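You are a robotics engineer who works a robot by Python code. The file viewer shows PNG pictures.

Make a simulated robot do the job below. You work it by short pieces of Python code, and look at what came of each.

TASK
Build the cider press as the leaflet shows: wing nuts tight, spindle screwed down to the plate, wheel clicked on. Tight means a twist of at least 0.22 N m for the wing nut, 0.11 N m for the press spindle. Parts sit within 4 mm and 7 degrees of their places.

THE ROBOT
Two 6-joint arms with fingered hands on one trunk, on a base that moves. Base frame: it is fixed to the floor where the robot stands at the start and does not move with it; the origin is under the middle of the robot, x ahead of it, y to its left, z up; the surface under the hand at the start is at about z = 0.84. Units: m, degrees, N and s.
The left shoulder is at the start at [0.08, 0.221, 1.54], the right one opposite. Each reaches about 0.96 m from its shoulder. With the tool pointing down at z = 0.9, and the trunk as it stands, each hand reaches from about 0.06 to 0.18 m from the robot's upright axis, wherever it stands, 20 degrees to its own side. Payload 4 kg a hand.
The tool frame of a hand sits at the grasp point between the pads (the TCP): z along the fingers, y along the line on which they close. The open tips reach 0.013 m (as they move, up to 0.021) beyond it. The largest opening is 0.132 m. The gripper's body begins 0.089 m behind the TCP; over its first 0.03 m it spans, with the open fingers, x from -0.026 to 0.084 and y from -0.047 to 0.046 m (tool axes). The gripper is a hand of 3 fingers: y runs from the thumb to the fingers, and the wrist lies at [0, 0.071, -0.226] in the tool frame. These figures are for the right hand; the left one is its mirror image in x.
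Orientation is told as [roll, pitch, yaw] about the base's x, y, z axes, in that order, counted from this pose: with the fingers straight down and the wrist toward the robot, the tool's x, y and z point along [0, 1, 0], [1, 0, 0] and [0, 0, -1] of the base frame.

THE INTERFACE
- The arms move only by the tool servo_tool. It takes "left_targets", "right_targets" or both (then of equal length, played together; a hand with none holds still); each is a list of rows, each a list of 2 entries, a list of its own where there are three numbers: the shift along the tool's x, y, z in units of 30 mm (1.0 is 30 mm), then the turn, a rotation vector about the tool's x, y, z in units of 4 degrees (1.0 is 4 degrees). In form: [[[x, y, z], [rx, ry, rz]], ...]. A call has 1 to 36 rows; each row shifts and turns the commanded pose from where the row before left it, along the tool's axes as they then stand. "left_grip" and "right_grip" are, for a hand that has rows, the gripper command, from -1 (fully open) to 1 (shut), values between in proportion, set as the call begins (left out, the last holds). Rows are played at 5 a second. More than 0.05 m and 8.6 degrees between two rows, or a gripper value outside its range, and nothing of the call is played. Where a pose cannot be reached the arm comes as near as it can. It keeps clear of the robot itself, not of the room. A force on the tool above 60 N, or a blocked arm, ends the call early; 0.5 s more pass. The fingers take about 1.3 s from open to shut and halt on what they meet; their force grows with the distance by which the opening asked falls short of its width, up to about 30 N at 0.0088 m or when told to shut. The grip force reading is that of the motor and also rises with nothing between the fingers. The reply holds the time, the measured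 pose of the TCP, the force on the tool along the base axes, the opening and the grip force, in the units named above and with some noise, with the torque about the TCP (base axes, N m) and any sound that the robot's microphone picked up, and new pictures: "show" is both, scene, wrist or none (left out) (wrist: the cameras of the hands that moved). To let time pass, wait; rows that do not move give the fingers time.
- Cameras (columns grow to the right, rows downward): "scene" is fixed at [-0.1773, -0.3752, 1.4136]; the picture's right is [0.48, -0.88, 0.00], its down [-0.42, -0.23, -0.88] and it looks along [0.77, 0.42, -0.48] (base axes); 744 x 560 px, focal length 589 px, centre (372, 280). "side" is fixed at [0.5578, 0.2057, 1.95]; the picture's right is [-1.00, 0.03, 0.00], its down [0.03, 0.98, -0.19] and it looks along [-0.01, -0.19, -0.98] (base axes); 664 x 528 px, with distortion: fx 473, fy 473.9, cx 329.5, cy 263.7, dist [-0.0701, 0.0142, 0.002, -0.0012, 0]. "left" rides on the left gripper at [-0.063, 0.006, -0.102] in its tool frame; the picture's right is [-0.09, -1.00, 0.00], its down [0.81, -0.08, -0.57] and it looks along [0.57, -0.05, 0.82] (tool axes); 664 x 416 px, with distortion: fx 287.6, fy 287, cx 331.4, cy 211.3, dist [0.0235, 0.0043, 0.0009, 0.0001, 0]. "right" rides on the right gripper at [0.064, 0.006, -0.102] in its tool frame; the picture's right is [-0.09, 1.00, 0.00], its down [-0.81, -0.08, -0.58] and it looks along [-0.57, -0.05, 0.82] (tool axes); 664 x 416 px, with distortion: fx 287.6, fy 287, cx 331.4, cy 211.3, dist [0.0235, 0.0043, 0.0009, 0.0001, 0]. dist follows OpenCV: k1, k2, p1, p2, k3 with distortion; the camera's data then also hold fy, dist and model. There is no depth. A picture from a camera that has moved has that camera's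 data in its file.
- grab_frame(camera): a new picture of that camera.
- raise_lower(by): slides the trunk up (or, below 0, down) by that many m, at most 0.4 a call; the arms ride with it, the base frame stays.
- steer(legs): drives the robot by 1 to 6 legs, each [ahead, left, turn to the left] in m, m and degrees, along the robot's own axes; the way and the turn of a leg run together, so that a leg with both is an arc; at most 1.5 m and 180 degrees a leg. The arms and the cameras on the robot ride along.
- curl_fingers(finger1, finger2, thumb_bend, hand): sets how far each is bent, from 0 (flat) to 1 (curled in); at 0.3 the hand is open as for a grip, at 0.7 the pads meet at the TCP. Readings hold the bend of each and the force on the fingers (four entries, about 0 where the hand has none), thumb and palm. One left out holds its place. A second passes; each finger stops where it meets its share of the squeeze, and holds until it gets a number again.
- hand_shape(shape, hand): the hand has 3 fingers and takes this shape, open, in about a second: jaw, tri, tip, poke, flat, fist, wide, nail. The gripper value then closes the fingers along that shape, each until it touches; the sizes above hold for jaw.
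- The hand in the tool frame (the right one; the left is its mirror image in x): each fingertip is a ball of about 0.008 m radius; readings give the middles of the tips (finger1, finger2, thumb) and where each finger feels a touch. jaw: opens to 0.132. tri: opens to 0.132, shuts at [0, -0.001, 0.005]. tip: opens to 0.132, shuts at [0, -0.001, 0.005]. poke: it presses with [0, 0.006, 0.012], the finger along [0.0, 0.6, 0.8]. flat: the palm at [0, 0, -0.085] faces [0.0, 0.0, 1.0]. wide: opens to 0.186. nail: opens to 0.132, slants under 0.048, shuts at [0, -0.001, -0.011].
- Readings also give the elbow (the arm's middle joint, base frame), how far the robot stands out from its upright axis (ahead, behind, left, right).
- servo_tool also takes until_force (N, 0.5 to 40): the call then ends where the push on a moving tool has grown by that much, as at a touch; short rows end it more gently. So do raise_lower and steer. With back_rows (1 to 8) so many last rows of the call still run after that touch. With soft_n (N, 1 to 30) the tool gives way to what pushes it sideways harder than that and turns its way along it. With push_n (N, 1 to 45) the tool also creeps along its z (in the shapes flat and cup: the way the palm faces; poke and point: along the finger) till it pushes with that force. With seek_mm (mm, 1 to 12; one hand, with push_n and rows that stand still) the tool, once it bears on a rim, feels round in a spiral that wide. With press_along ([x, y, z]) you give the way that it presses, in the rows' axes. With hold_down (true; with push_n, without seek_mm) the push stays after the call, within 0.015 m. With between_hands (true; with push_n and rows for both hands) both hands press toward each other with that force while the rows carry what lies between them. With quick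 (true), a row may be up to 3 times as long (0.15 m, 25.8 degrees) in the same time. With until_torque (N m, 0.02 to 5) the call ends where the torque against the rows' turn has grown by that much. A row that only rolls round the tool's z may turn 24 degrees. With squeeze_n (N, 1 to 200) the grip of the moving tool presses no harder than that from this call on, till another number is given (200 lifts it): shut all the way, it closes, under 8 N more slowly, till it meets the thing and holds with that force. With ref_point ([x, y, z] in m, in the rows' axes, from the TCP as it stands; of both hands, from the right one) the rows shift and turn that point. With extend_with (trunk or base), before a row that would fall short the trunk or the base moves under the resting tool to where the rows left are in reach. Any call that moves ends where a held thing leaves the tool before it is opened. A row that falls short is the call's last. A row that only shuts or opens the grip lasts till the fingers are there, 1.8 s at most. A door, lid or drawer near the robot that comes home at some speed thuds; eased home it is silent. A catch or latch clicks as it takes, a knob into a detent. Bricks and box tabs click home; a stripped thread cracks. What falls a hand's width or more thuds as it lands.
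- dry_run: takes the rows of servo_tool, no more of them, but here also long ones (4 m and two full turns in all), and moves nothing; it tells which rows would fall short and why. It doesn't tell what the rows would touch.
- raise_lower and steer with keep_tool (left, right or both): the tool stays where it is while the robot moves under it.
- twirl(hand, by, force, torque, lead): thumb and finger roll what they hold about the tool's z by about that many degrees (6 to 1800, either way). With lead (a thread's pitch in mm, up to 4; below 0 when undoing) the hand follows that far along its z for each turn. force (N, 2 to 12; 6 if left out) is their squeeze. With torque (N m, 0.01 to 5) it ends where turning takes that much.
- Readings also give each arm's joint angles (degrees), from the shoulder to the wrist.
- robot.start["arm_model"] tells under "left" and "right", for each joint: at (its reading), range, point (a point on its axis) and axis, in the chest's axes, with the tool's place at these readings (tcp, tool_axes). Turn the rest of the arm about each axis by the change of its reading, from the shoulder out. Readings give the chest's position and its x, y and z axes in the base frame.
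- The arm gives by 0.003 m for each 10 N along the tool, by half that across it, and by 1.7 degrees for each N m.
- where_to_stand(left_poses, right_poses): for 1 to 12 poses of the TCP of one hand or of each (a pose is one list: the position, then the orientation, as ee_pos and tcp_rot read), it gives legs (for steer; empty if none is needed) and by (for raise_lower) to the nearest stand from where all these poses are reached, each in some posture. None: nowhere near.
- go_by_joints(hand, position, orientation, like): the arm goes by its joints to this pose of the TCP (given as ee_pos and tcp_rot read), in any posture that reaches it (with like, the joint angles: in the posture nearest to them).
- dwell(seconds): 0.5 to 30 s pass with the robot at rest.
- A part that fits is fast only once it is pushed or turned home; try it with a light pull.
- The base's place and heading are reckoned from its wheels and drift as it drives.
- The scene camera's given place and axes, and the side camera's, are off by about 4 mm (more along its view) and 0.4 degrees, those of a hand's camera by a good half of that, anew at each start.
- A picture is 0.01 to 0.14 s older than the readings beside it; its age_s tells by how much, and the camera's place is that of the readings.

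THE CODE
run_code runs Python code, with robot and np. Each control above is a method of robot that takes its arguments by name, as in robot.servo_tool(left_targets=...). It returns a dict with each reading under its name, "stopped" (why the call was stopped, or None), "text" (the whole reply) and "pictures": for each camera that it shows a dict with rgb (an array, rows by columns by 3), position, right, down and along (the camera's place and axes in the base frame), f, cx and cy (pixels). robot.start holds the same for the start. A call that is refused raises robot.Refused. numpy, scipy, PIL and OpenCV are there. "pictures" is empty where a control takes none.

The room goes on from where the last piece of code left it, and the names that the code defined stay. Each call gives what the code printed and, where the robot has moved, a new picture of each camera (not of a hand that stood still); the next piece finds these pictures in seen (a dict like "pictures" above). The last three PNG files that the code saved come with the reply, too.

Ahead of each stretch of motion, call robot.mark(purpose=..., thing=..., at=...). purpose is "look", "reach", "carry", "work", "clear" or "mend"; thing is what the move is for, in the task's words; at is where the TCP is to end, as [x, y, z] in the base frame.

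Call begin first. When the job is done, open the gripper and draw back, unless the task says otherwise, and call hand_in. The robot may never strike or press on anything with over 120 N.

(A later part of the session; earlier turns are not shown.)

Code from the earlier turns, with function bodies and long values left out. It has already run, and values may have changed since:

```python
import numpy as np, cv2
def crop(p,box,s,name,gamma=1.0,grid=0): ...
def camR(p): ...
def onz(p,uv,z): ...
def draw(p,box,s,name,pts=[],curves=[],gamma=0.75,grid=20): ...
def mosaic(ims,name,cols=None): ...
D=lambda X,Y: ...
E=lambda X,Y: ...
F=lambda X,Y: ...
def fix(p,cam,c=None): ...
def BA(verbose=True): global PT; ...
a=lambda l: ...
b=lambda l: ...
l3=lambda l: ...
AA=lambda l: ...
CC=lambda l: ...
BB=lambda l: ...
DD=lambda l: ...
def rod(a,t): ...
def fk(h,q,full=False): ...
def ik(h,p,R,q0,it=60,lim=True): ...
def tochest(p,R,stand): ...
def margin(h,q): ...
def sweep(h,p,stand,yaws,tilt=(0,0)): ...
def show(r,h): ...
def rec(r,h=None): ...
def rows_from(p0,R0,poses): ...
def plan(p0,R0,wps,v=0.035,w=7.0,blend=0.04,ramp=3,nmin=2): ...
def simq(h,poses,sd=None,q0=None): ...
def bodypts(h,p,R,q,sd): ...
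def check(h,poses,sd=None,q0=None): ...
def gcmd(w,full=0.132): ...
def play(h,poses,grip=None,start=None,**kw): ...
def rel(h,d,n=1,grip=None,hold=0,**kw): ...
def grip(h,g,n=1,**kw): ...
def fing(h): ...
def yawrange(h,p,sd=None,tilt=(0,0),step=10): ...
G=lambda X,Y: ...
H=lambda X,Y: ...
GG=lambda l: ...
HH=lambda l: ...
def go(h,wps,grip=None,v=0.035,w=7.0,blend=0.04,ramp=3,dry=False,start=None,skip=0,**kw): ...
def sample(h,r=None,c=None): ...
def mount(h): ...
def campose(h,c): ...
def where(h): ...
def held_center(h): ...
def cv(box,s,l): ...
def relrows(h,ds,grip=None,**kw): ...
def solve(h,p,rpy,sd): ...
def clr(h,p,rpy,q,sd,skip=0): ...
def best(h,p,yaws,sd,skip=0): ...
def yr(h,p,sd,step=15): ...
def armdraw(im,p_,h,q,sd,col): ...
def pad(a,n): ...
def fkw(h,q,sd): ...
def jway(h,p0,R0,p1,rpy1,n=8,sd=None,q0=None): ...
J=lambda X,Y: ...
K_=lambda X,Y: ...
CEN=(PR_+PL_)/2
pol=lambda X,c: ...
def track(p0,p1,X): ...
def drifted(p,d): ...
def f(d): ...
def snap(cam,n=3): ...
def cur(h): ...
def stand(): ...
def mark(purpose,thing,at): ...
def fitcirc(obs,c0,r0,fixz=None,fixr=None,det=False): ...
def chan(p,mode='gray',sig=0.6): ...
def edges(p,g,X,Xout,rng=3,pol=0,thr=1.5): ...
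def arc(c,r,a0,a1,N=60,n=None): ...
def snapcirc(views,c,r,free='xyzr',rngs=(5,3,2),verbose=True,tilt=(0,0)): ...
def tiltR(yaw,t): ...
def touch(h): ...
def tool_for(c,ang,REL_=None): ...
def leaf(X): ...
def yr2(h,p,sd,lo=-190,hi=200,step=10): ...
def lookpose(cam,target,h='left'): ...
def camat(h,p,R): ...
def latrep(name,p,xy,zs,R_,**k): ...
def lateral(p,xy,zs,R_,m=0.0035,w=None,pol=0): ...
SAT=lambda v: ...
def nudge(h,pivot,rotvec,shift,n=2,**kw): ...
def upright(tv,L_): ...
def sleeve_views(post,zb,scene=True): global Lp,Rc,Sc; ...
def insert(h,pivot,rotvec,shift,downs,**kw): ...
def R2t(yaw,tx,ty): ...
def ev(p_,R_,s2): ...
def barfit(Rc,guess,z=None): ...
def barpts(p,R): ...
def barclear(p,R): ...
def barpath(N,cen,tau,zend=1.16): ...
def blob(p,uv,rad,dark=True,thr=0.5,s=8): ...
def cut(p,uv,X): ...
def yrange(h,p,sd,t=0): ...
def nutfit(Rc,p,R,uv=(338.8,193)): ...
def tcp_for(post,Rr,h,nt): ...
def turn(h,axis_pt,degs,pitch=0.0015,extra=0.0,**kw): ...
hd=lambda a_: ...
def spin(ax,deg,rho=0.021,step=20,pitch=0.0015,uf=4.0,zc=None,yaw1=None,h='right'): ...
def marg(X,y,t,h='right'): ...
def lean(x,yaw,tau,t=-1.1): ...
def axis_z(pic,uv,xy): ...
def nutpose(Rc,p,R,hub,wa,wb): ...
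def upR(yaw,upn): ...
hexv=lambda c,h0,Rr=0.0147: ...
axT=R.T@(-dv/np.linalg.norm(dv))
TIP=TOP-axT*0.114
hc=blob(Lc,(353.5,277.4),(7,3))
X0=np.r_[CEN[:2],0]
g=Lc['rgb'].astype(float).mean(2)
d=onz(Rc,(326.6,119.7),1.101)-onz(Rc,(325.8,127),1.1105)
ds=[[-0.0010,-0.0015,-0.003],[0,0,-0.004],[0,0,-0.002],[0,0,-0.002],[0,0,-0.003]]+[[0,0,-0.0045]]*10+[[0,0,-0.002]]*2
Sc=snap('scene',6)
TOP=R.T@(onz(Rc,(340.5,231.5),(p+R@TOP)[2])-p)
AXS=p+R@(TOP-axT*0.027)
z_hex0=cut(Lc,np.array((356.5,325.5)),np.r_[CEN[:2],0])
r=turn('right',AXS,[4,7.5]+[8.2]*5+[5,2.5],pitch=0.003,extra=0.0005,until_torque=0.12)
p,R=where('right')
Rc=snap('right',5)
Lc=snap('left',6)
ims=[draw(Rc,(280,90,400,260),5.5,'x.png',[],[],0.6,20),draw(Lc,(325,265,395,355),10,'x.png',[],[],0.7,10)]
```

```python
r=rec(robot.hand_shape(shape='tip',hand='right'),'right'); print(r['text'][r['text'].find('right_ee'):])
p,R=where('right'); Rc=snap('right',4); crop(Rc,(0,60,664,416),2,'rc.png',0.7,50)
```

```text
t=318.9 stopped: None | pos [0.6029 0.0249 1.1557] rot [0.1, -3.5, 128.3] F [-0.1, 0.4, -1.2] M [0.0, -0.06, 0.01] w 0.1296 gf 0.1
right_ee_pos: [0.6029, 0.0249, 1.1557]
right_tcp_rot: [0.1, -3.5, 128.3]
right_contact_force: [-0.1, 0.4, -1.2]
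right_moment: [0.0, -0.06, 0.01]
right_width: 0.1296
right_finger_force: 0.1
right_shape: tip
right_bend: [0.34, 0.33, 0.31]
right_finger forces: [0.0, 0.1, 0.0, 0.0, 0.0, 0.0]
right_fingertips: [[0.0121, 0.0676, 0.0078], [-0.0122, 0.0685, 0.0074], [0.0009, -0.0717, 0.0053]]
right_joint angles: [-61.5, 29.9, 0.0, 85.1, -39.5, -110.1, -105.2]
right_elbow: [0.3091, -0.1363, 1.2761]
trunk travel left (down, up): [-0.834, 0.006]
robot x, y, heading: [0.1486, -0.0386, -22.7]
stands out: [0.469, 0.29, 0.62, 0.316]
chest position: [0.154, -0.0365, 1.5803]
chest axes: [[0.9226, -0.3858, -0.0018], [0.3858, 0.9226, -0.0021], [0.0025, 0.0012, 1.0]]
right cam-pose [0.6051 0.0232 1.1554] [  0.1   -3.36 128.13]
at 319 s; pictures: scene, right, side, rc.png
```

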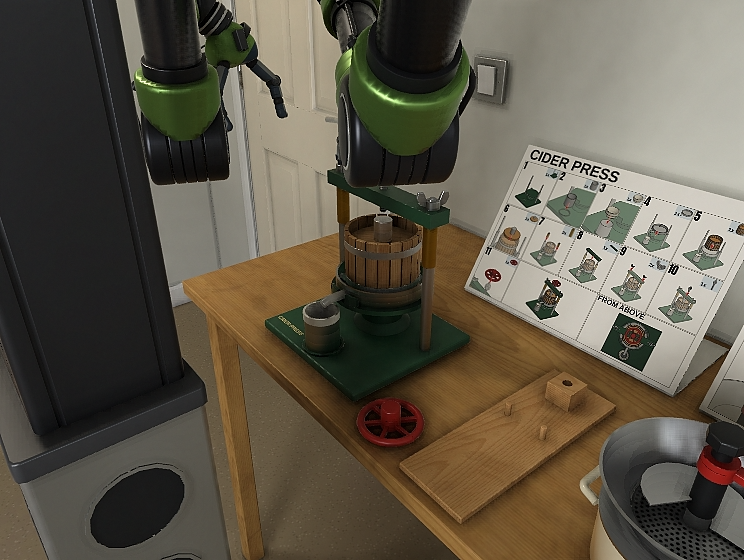

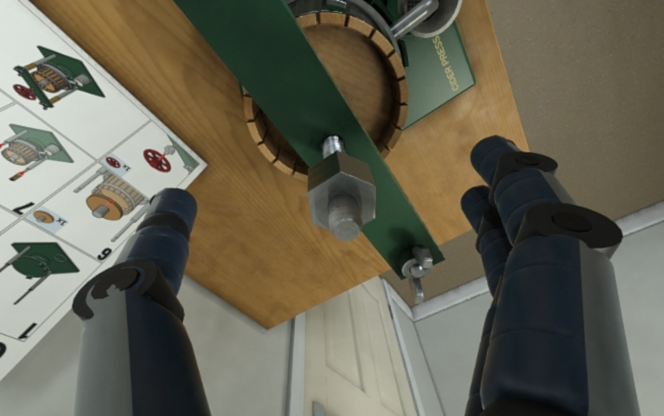

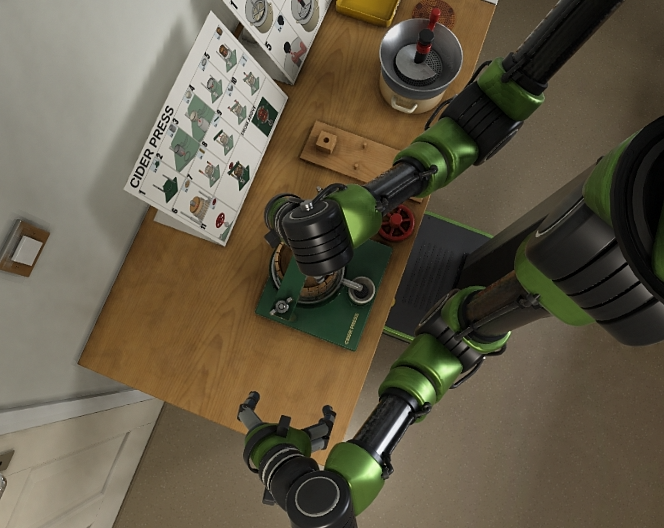

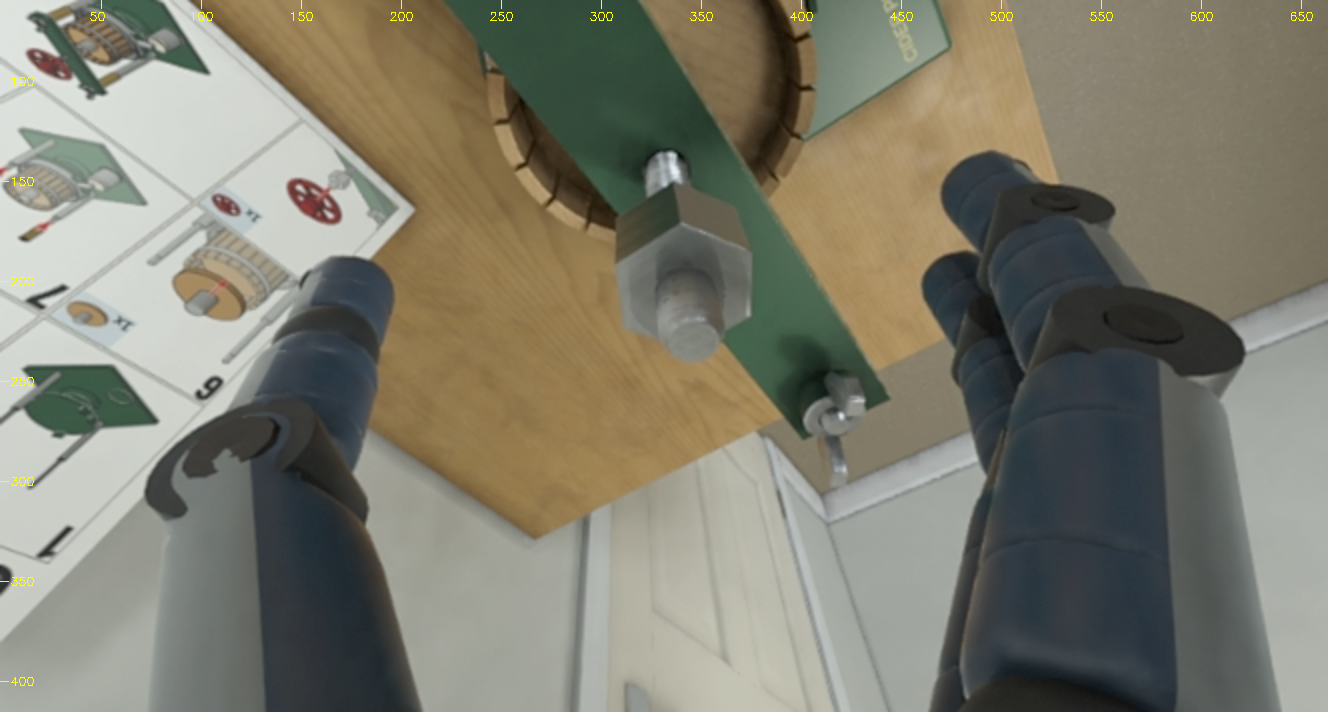

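```python
p,R=cur('right'); X=onz(Rc,(346,229.5),1.1778); print(X)
Rg=tiltR(188,0); tg=np.r_[X[:2],1.151]-Rg@[0.001,0.001,0.0045]; print(tg)
mark('work','spindle',tg)
r=go('right',[(tg,Rg)],grip=gcmd(0.042),v=0.02,w=8,ramp=2)
p,R=where('right'); Rc=snap('right',3); X=onz(Rc,(340,231),1.1778)
draw(Rc,(260,110,420,270),6,'rc.png',[np.r_[(p+R@[0.001,0.001,0.0045])[:2],1.1778]],[hexv(np.r_[(p+R@[0.001,0.001,0.0045])[:2],1.161],38)],0.7,20); print(r['right_fingertips'])
```

```text
[0.6006 0.024  1.1778]
[0.6014 0.0252 1.1555]
rows 10 unreach [] min margin 6 post clear 0.121 q end [ -59.   21.   98.  -17.  -83. -156.]
t=321.3 stopped: None | pos [0.598  0.0277 1.1561] rot [0.1, 0.1, -171.8] F [-0.2, -0.3, -0.2] M [0.01, -0.02, -0.01] w 0.0413 gf 0.1
    right joints allow a turn about the tool's z of: [70.0, -10.0]
right cam-pose [0.6    0.0247 1.1562] [  -0.01    0.09 -171.98]
[[0.0129, 0.0294, 0.0045], [-0.0116, 0.0287, 0.0059], [-0.0008, -0.0294, 0.0041]]
at 321 s; pictures: scene, right, side, rc.png
```

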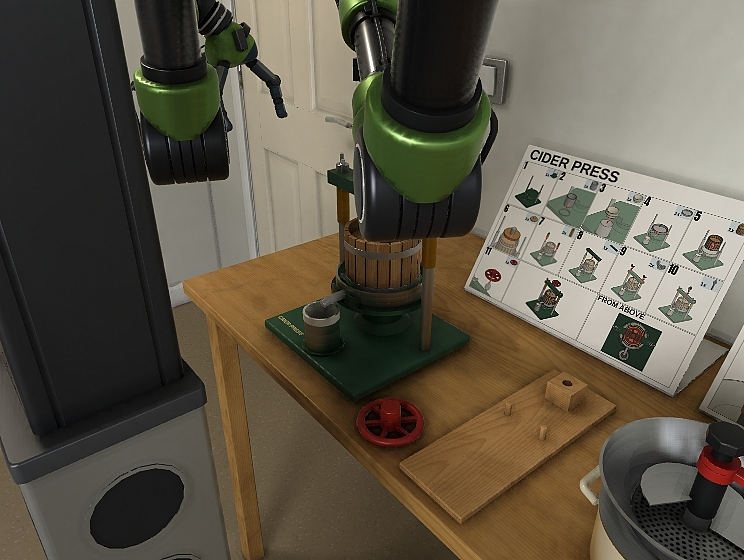

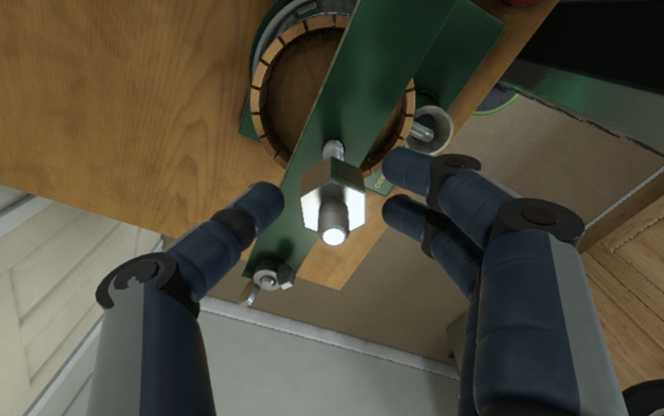

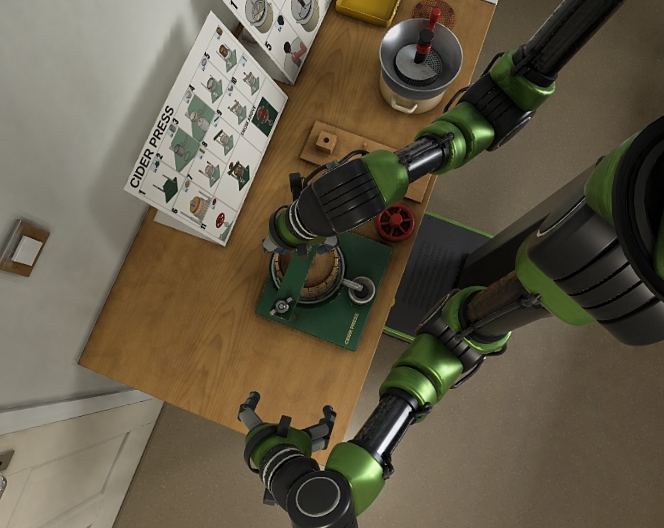

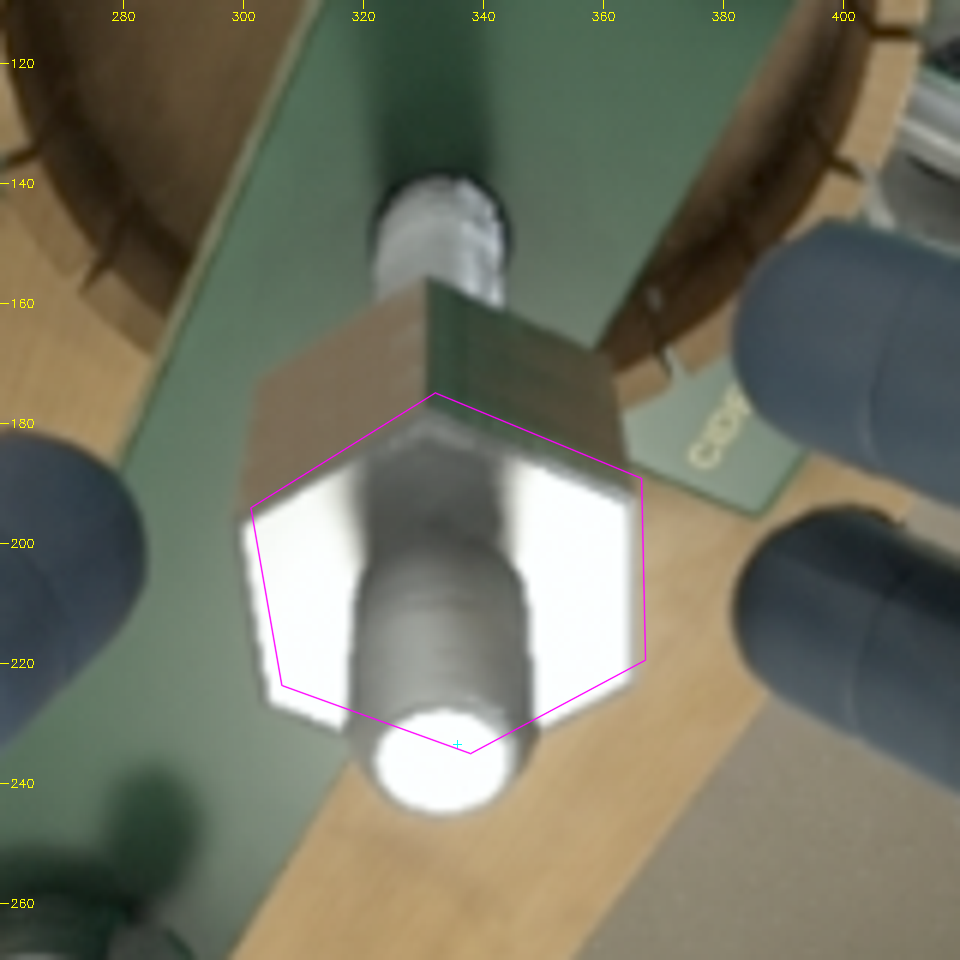

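```python
r=relrows('right',[R@[-0.0011,0,0]],gcmd(0.030))
r=rec(robot.twirl(hand='right',by=180,force=8,torque=0.16,lead=3),'right'); print(r['text'][r['text'].find('right_ee'):])
p,R=where('right'); Rc=snap('right',4); Lc=snap('left',6)
ims=[draw(Rc,(260,110,420,270),5.5,'x.png',[],[],0.6,20),draw(Lc,(325,265,395,355),10,'x.png',[],[],0.7,10)]; mosaic(ims,'m.png')
```

```text
t=322.0 stopped: None | pos [0.5986 0.028  1.1561] rot [0.0, 0.1, -171.8] F [0.3, -0.3, -0.3] M [0.01, 0.01, 0.02] w 0.0302 gf 0.1
    right joints allow a turn about the tool's z of: [70.0, -10.0]
t=361.9 stopped: None | pos [0.5999 0.0263 1.1541] rot [0.2, -0.3, 168.7] F [-0.2, 0.2, -0.9] M [0.03, 0.0, 0.02] w 0.0304 gf 0.0
    fingers rolled: 180.0 / strokes: 6
right_ee_pos: [0.5999, 0.0263, 1.1541]
right_tcp_rot: [0.2, -0.3, 168.7]
right_contact_force: [-0.2, 0.2, -0.9]
right_mean force: [0.8, -0.14, -0.18]
right_moment: [0.03, 0.0, 0.02]
right_width: 0.0304
right_finger_force: 0.0
right_shape: tip
right_bend: [0.61, 0.61, 0.61]
right_finger forces: [0.1, 0.0, 0.0, 0.0, 0.0, 0.1]
right_fingertips: [[0.0119, 0.024, 0.0041], [-0.0119, 0.0228, 0.0045], [-0.0003, -0.0247, 0.0054]]
right_joint angles: [-61.3, 22.8, 0.0, 95.8, -29.4, -90.5, -137.8]
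right_elbow: [0.2786, -0.1604, 1.2492]
trunk travel left (down, up): [-0.834, 0.006]
robot x, y, heading: [0.1485, -0.0385, -22.7]
stands out: [0.456, 0.29, 0.62, 0.315]
chest position: [0.1546, -0.0371, 1.583]
chest axes: [[0.9227, -0.3856, -0.0014], [0.3856, 0.9227, -0.0019], [0.002, 0.0012, 1.0]]
fingers rolled: 180.0
strokes: 6
right cam-pose [0.6013 0.0228 1.1536] [  0.25  -0.32 168.38]
at 362 s; pictures: scene, right, side, x.png, m.png
```

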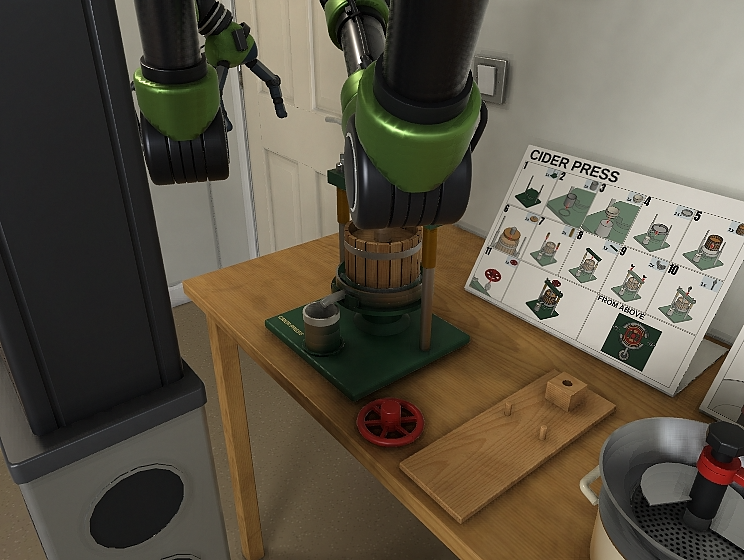

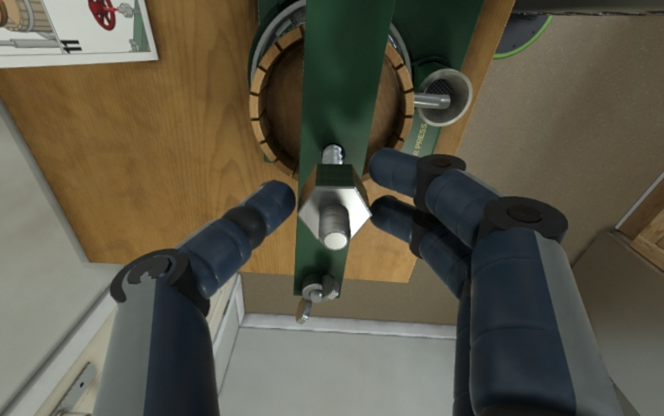

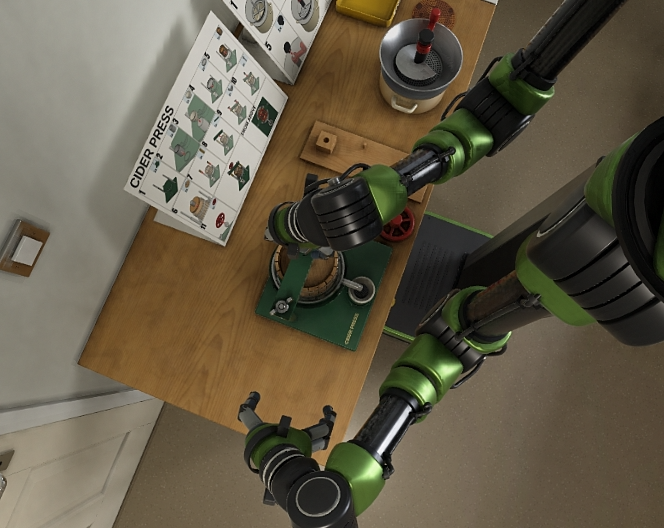

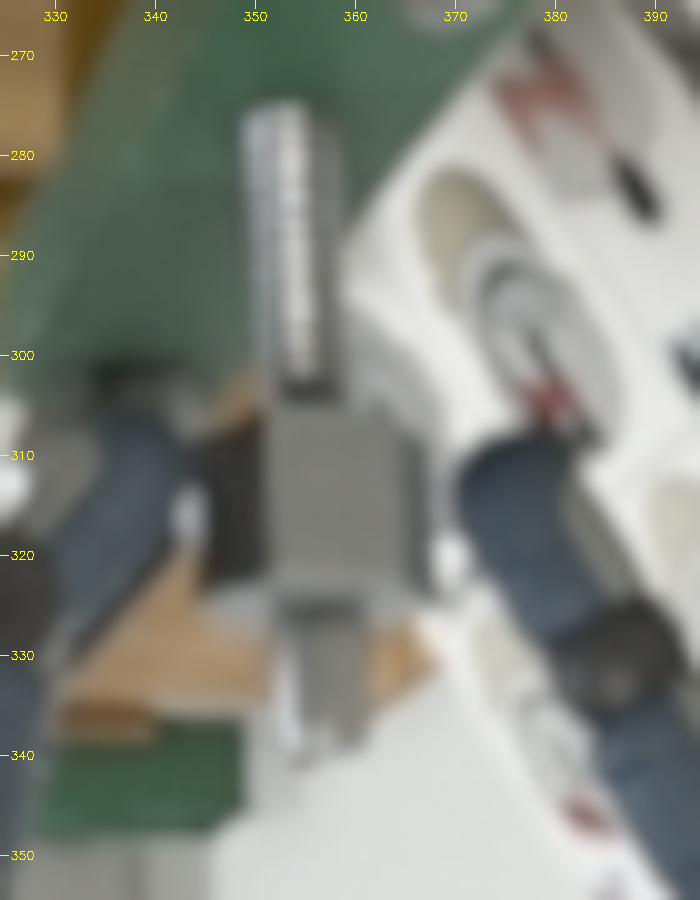

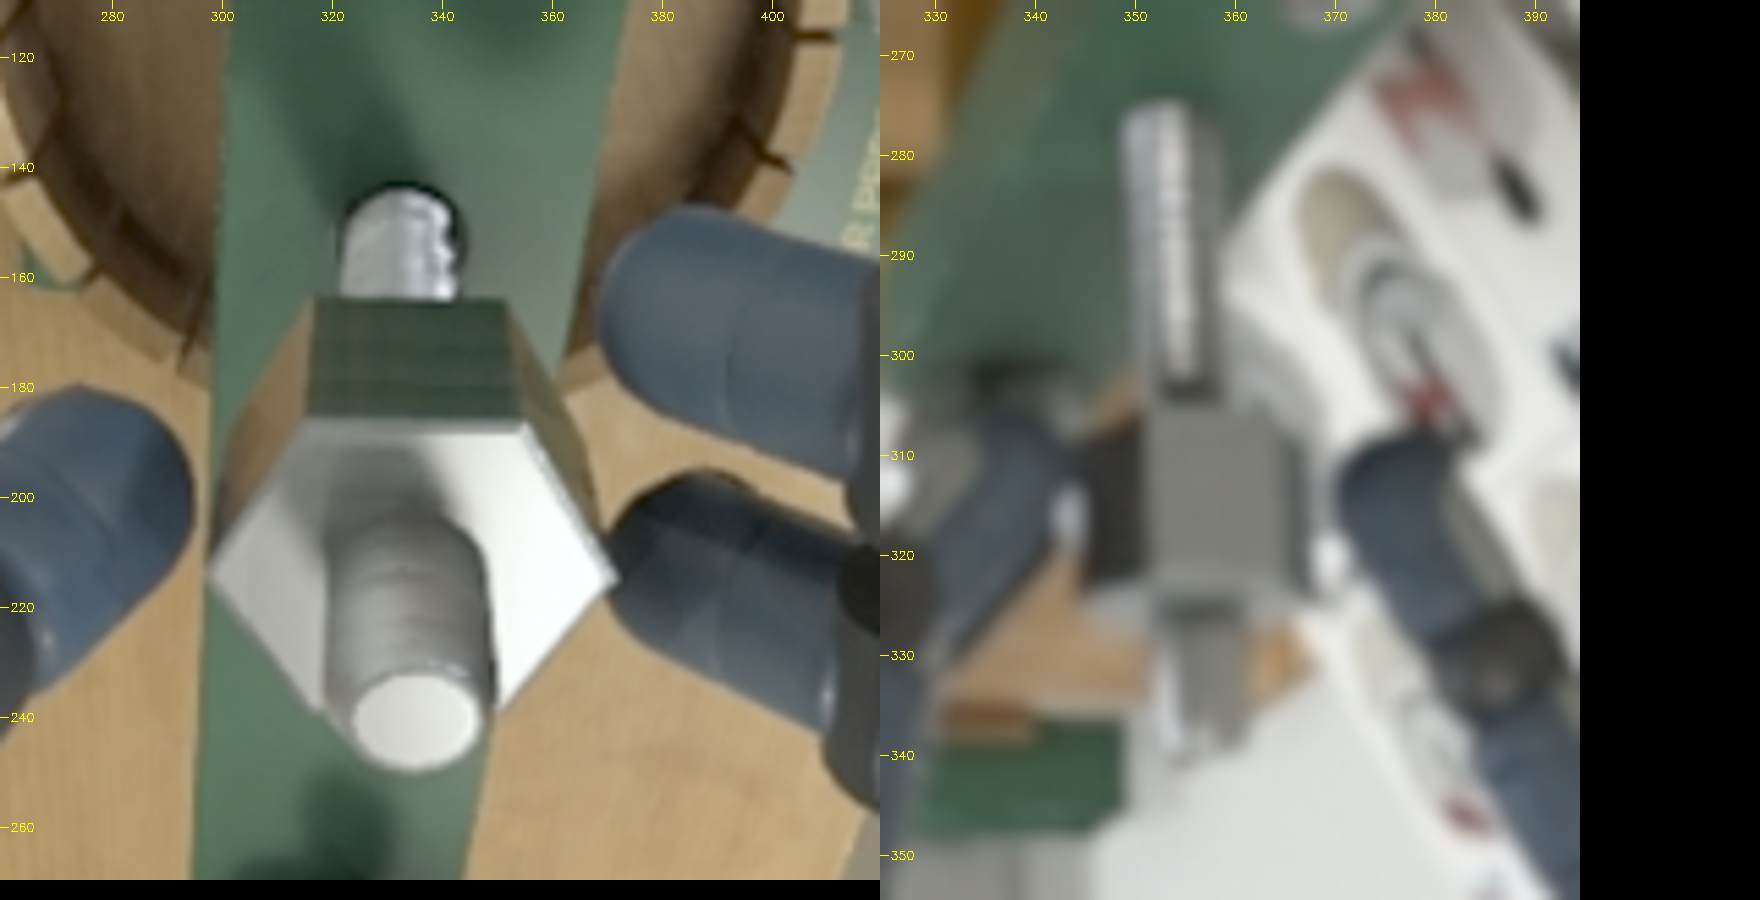

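```python
def hexh(Lc):
    "height of the peg's top from the left camera: last dark row of the peg against the wall"
    g=Lc['rgb'].astype(float).mean(2); return g
p,R=cur('right'); X=onz(Rc,(335.3,241),1.1763); print(X, R.T@(X-p))
AXS=np.array([0.6006,0.0237,1.1595])
R1=tiltR(168,0); T1=AXS+0.0255*hd(345)+[0,0,-0.009]; th=np.array([0.001,-0.061,0.0038]); p1=T1-R1@th
ps=[(p+(p1-p)*s_,R1) for s_ in(0.0,0.1,0.3,0.55,0.8,0.95,1.0)]; check('right',ps)
mark('work','spindle',p1)
r=play('right',ps,gcmd(0.104)); print(r['right_fingertips'],r['right_finger forces'])
p,R=where('right'); Rc=snap('right',4); Lc=snap('left',6)
ims=[draw(Rc,(150,130,310,290),5.5,'x.png',[AXS+[0,0,0.0168],p+R@th],[],0.6,20),draw(Lc,(325,265,395,355),10,'x.png',[],[],0.7,10)]; mosaic(ims,'m.png')
```

```text
[0.6011 0.0245 1.1763] [-0.0015  0.0006 -0.0227]
rows 7 unreach [] min margin 22 post clear 0.119 q end [ -64.   20.  100.  -31.  -93. -136.]
t=363.7 stopped: None | pos [0.5638 0.0327 1.1551] rot [-0.1, 0.0, 168.2] F [1.2, 0.3, 0.5] M [-0.04, 0.01, 0.05] w 0.1016 gf 0.0
    right joints allow a turn about the tool's z of: [40.0, -40.0]
[[0.0123, 0.0599, 0.0048], [-0.012, 0.0591, 0.0054], [-0.0004, -0.0612, 0.0041]] [0.0, 0.0, 0.0, 0.0, 0.0, 0.0]
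right cam-pose [0.5644 0.0308 1.1553] [ -0.1   -0.05 167.83]
at 364 s; pictures: scene, right, side, x.png, m.png
```

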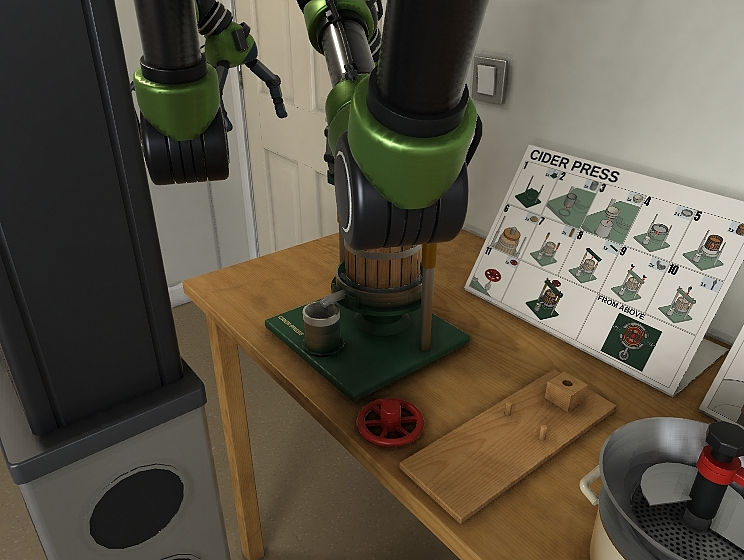

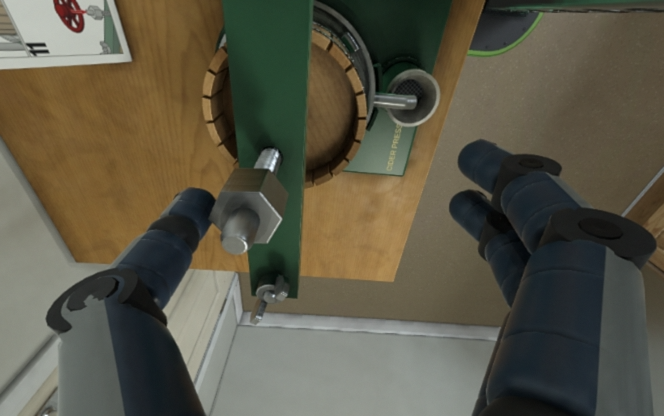

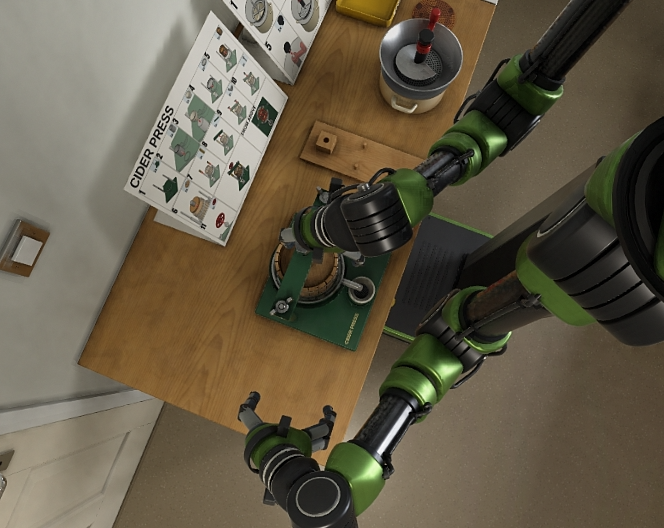

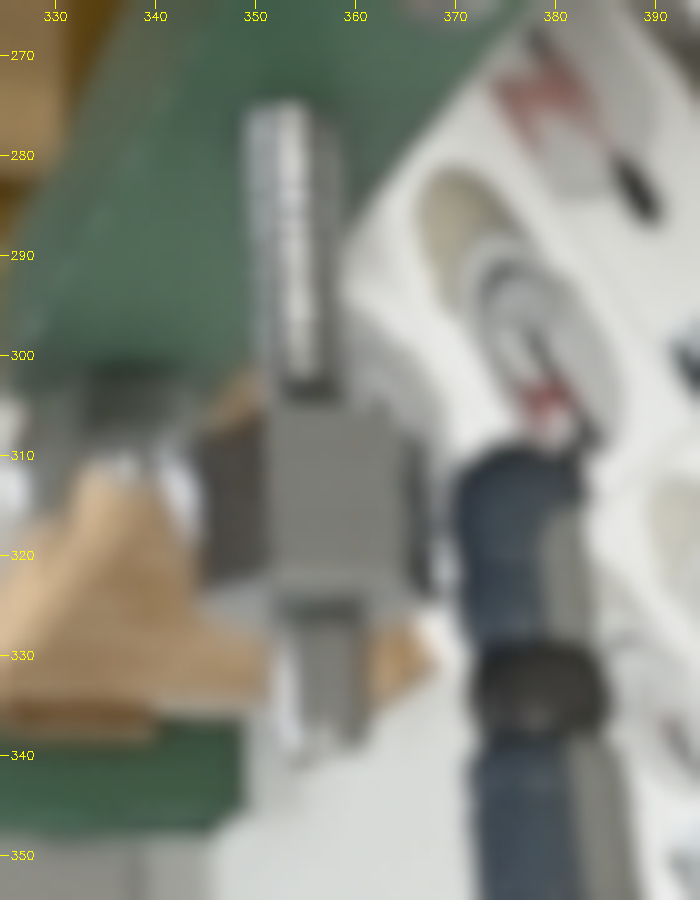

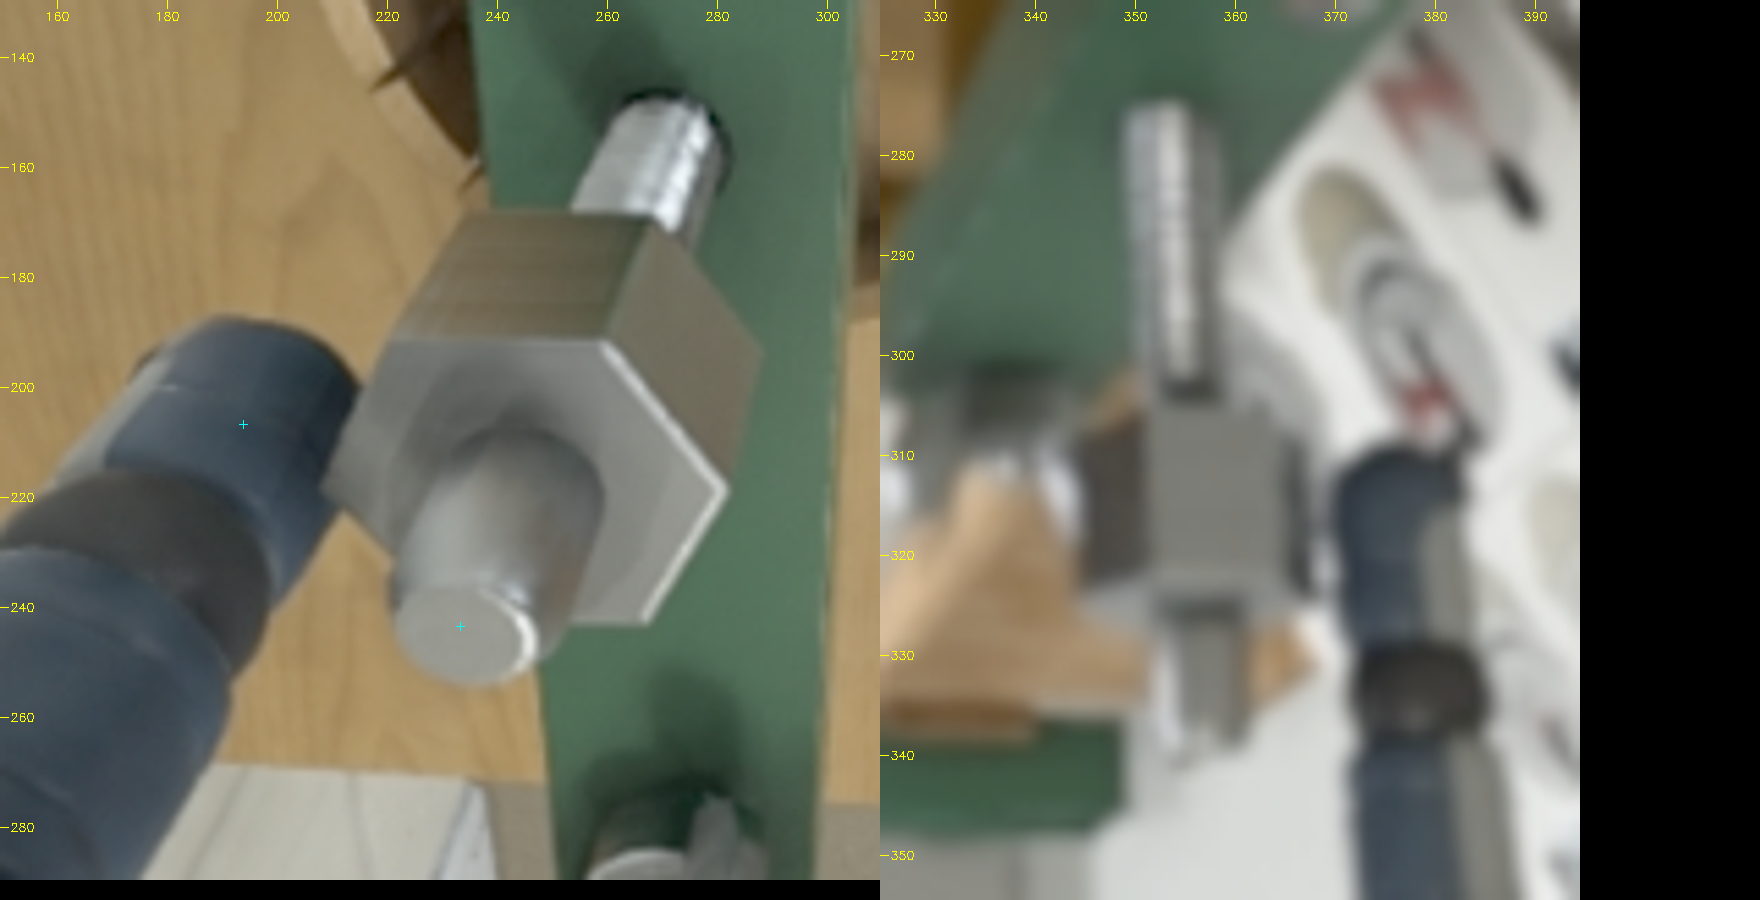

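```python
W=onz(Rc,np.array([(208.5,218.5),(281.5,218.8),(220.5,191.3),(267,242.5)]),1.1595); c=W.mean(0); print(c,np.linalg.norm(W-c,axis=1))
def pegtop(Lc):
    g=Lc['rgb'].astype(float).mean(2); col=g[:,356:360].mean(1); return col
Lprev=Lc
r=spin(c,390,rho=0.0209,step=19.5,pitch=0.003,uf=9)
p,R=where('right'); print(r['right_finger forces'],r.get('right_touch'))
Rc=snap('right',4); Lc=snap('left',6)
ims=[draw(Rc,(150,130,310,290),5.5,'x.png',[],[],0.6,20),draw(Lc,(325,265,395,355),10,'x.png',[],[],0.7,10)]; mosaic(ims,'m.png')
```

```text
[0.6008 0.0248 1.1595] [0.0152 0.0151 0.0152 0.0152]
rows 20 unreach [] min margin 19 post clear 0.117 q end [ -64.   18.  103.  -31.  -93. -136.]
start angle -19 r 0.0244 z 1.1517
t=369.9 stopped: None | pos [0.5536 0.0235 1.1512] rot [-0.1, 0.0, 168.2] F [1.2, -0.7, 0.7] M [-0.03, -0.02, -0.05] w 0.1025 gf 0.1
    right joints allow a turn about the tool's z of: [40.0, -40.0]
right cam-pose [0.5555 0.0234 1.1503] [ -0.02  -0.   167.82]
[0.0, 0.2, 0.0, 0.1, 0.7, 0.0] [None, None, [-0.0042, -0.0569, -0.0029]]
at 370 s; pictures: scene, right, side, x.png, m.png
```

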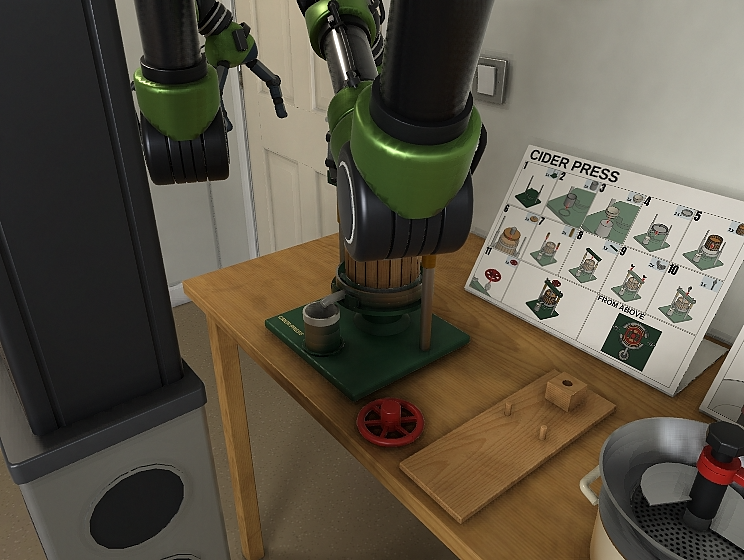

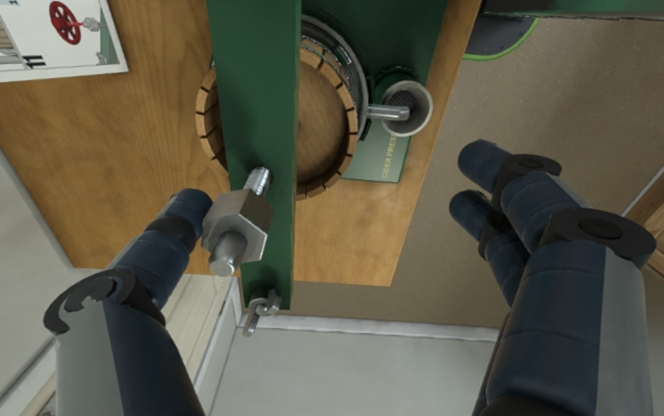

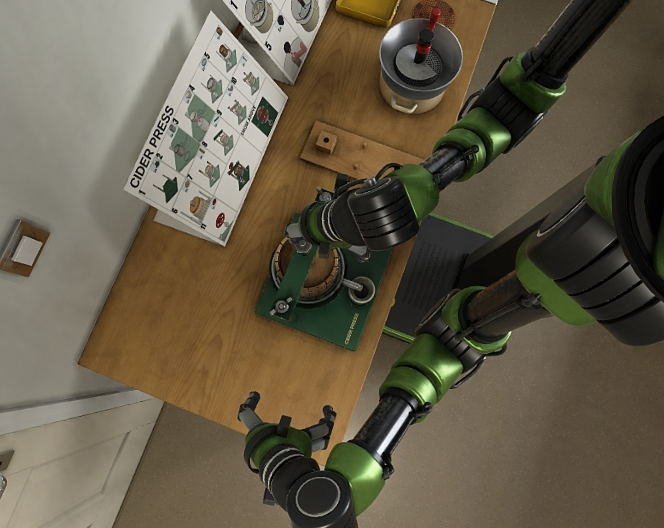

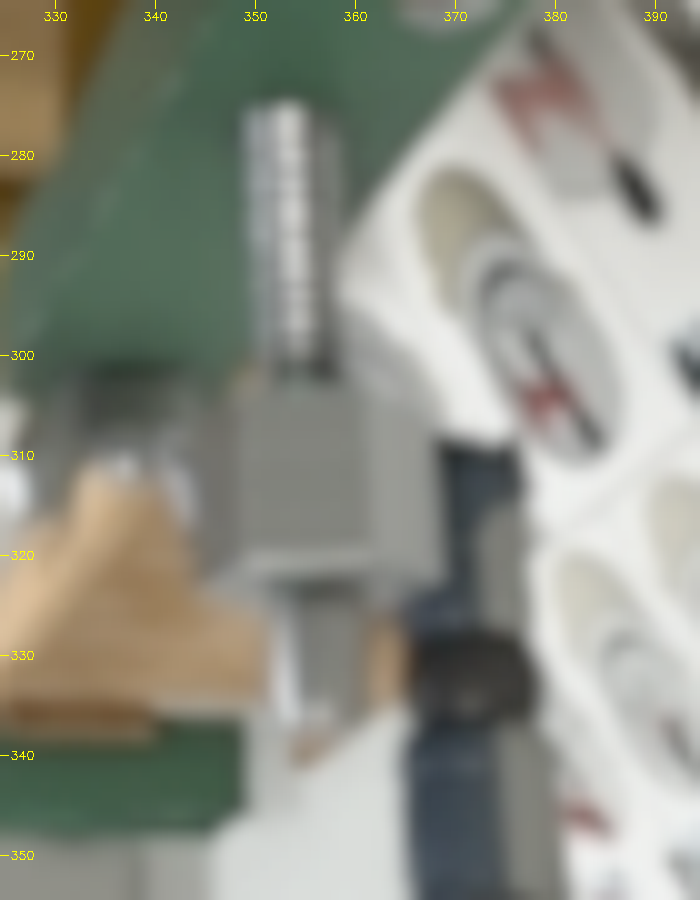

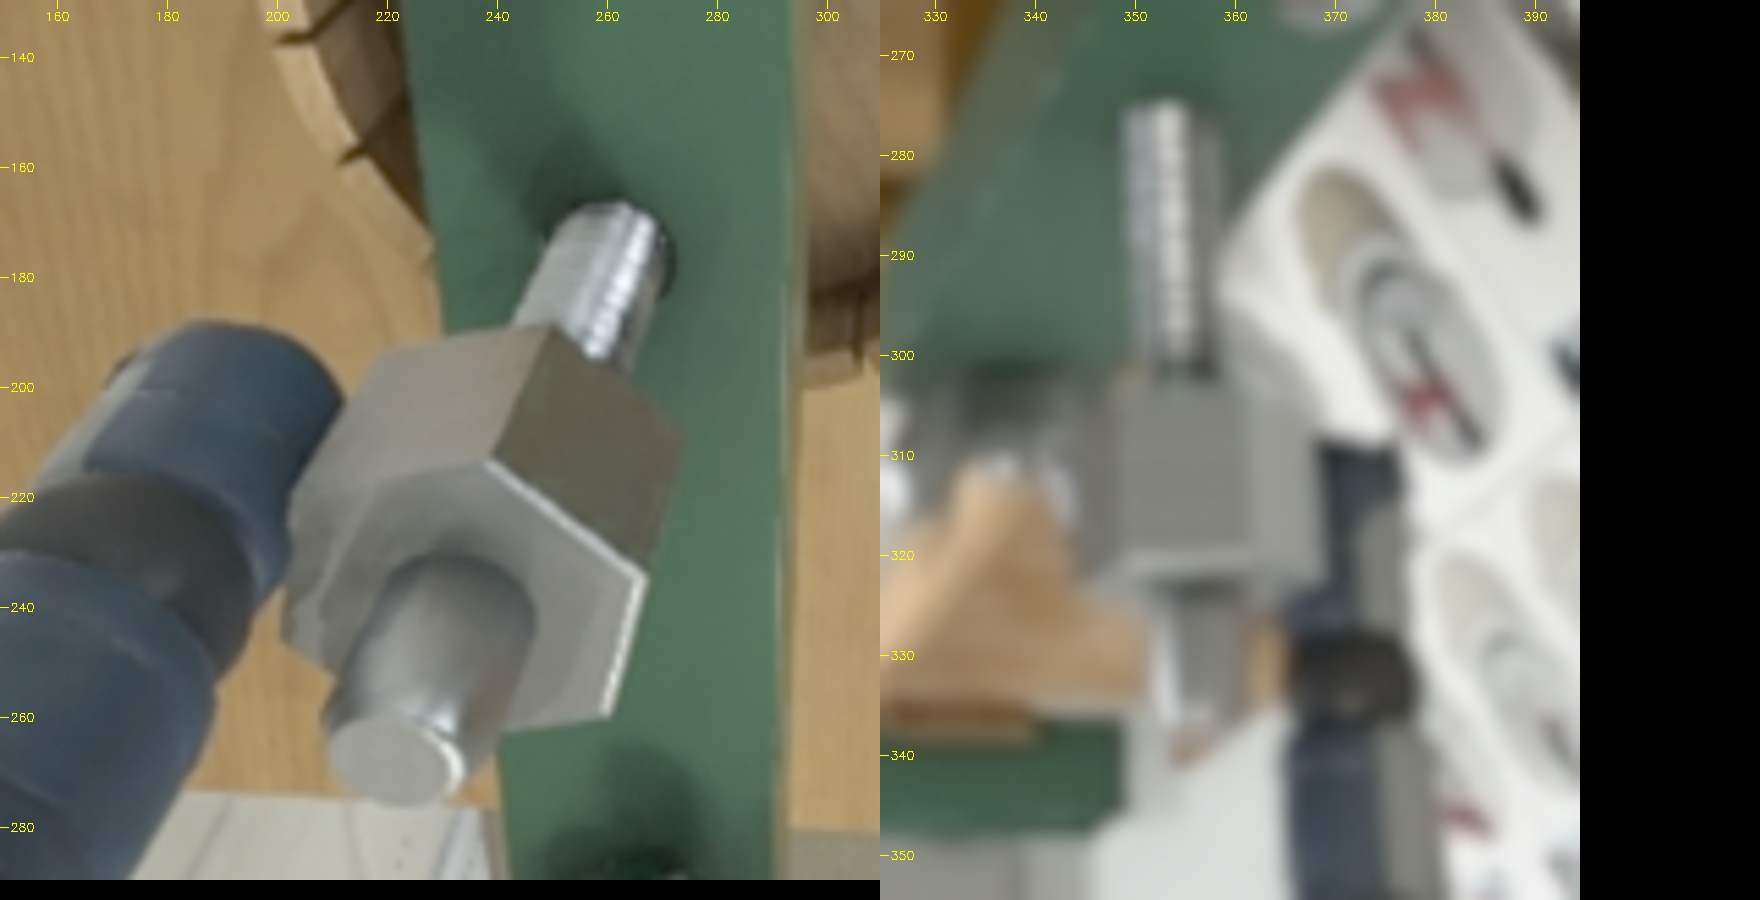

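```python
c2=onz(Rc,(221,268),1.1565+0.0168); print(c2, c)
cc=np.r_[(c2[:2]+c[:2]+(np.array([0.5555,0.0234])-np.array([0.5547,0.0224])))/2,0]; print(cc)
r=spin(c2,1368,rho=0.0209,step=19,pitch=0.003,uf=5)
p,R=where('right'); print(r['right_finger forces'],r.get('right_touch'))
Rc=snap('right',4); Lc=snap('left',6); Sc=snap('scene',6)
ims=[draw(Rc,(110,110,310,290),4.9,'x.png',[],[],0.6,20),draw(Lc,(325,265,395,355),10,'x.png',[],[],0.7,10)]; mosaic(ims,'m.png')
```

```text
[0.6007 0.0246 1.1733] [0.6008 0.0248 1.1595]
[0.6012 0.0252 0.    ]
rows 72 unreach [] min margin 19 post clear 0.107 q end [ -66.   20.   97.  -32.  -91. -132.]
start angle -45 r 0.0215 z 1.1467
t=380.6 stopped: None | pos [0.5604 0.0364 1.1436] rot [-0.2, -0.1, 168.2] F [3.0, 1.4, -0.3] M [-0.01, -0.02, 0.1] w 0.1038 gf 0.1
    right joints allow a turn about the tool's z of: [40.0, -40.0]
t=382.5 stopped: stopped in row 5 (right hand): the force on the tool changed by as much as was asked; the commanded pose now lies on the row's line, as far along as the tool got | pos [0.5413 0.0163 1.1431] rot [0.1, 0.1, 167.5] F [-1.4, -5.8, 3.5] M [-0.05, -0.12, -0.31] w 0.1016 gf 0.0
    right joints allow a turn about the tool's z of: [40.0, -40.0] / stopped in row 5 (right hand): the force on the tool changed by as much as was asked; the commanded pose now lies on the row's line, as far along as the tool got
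right cam-pose [0.5438 0.0136 1.1424] [  0.03   0.15 167.17]
[0.0, 0.0, 0.0, 0.0, 5.4, 0.1] [None, None, [-0.0063, -0.0562, 0.0035]]
at 383 s; pictures: scene, right, side, x.png, m.png
```

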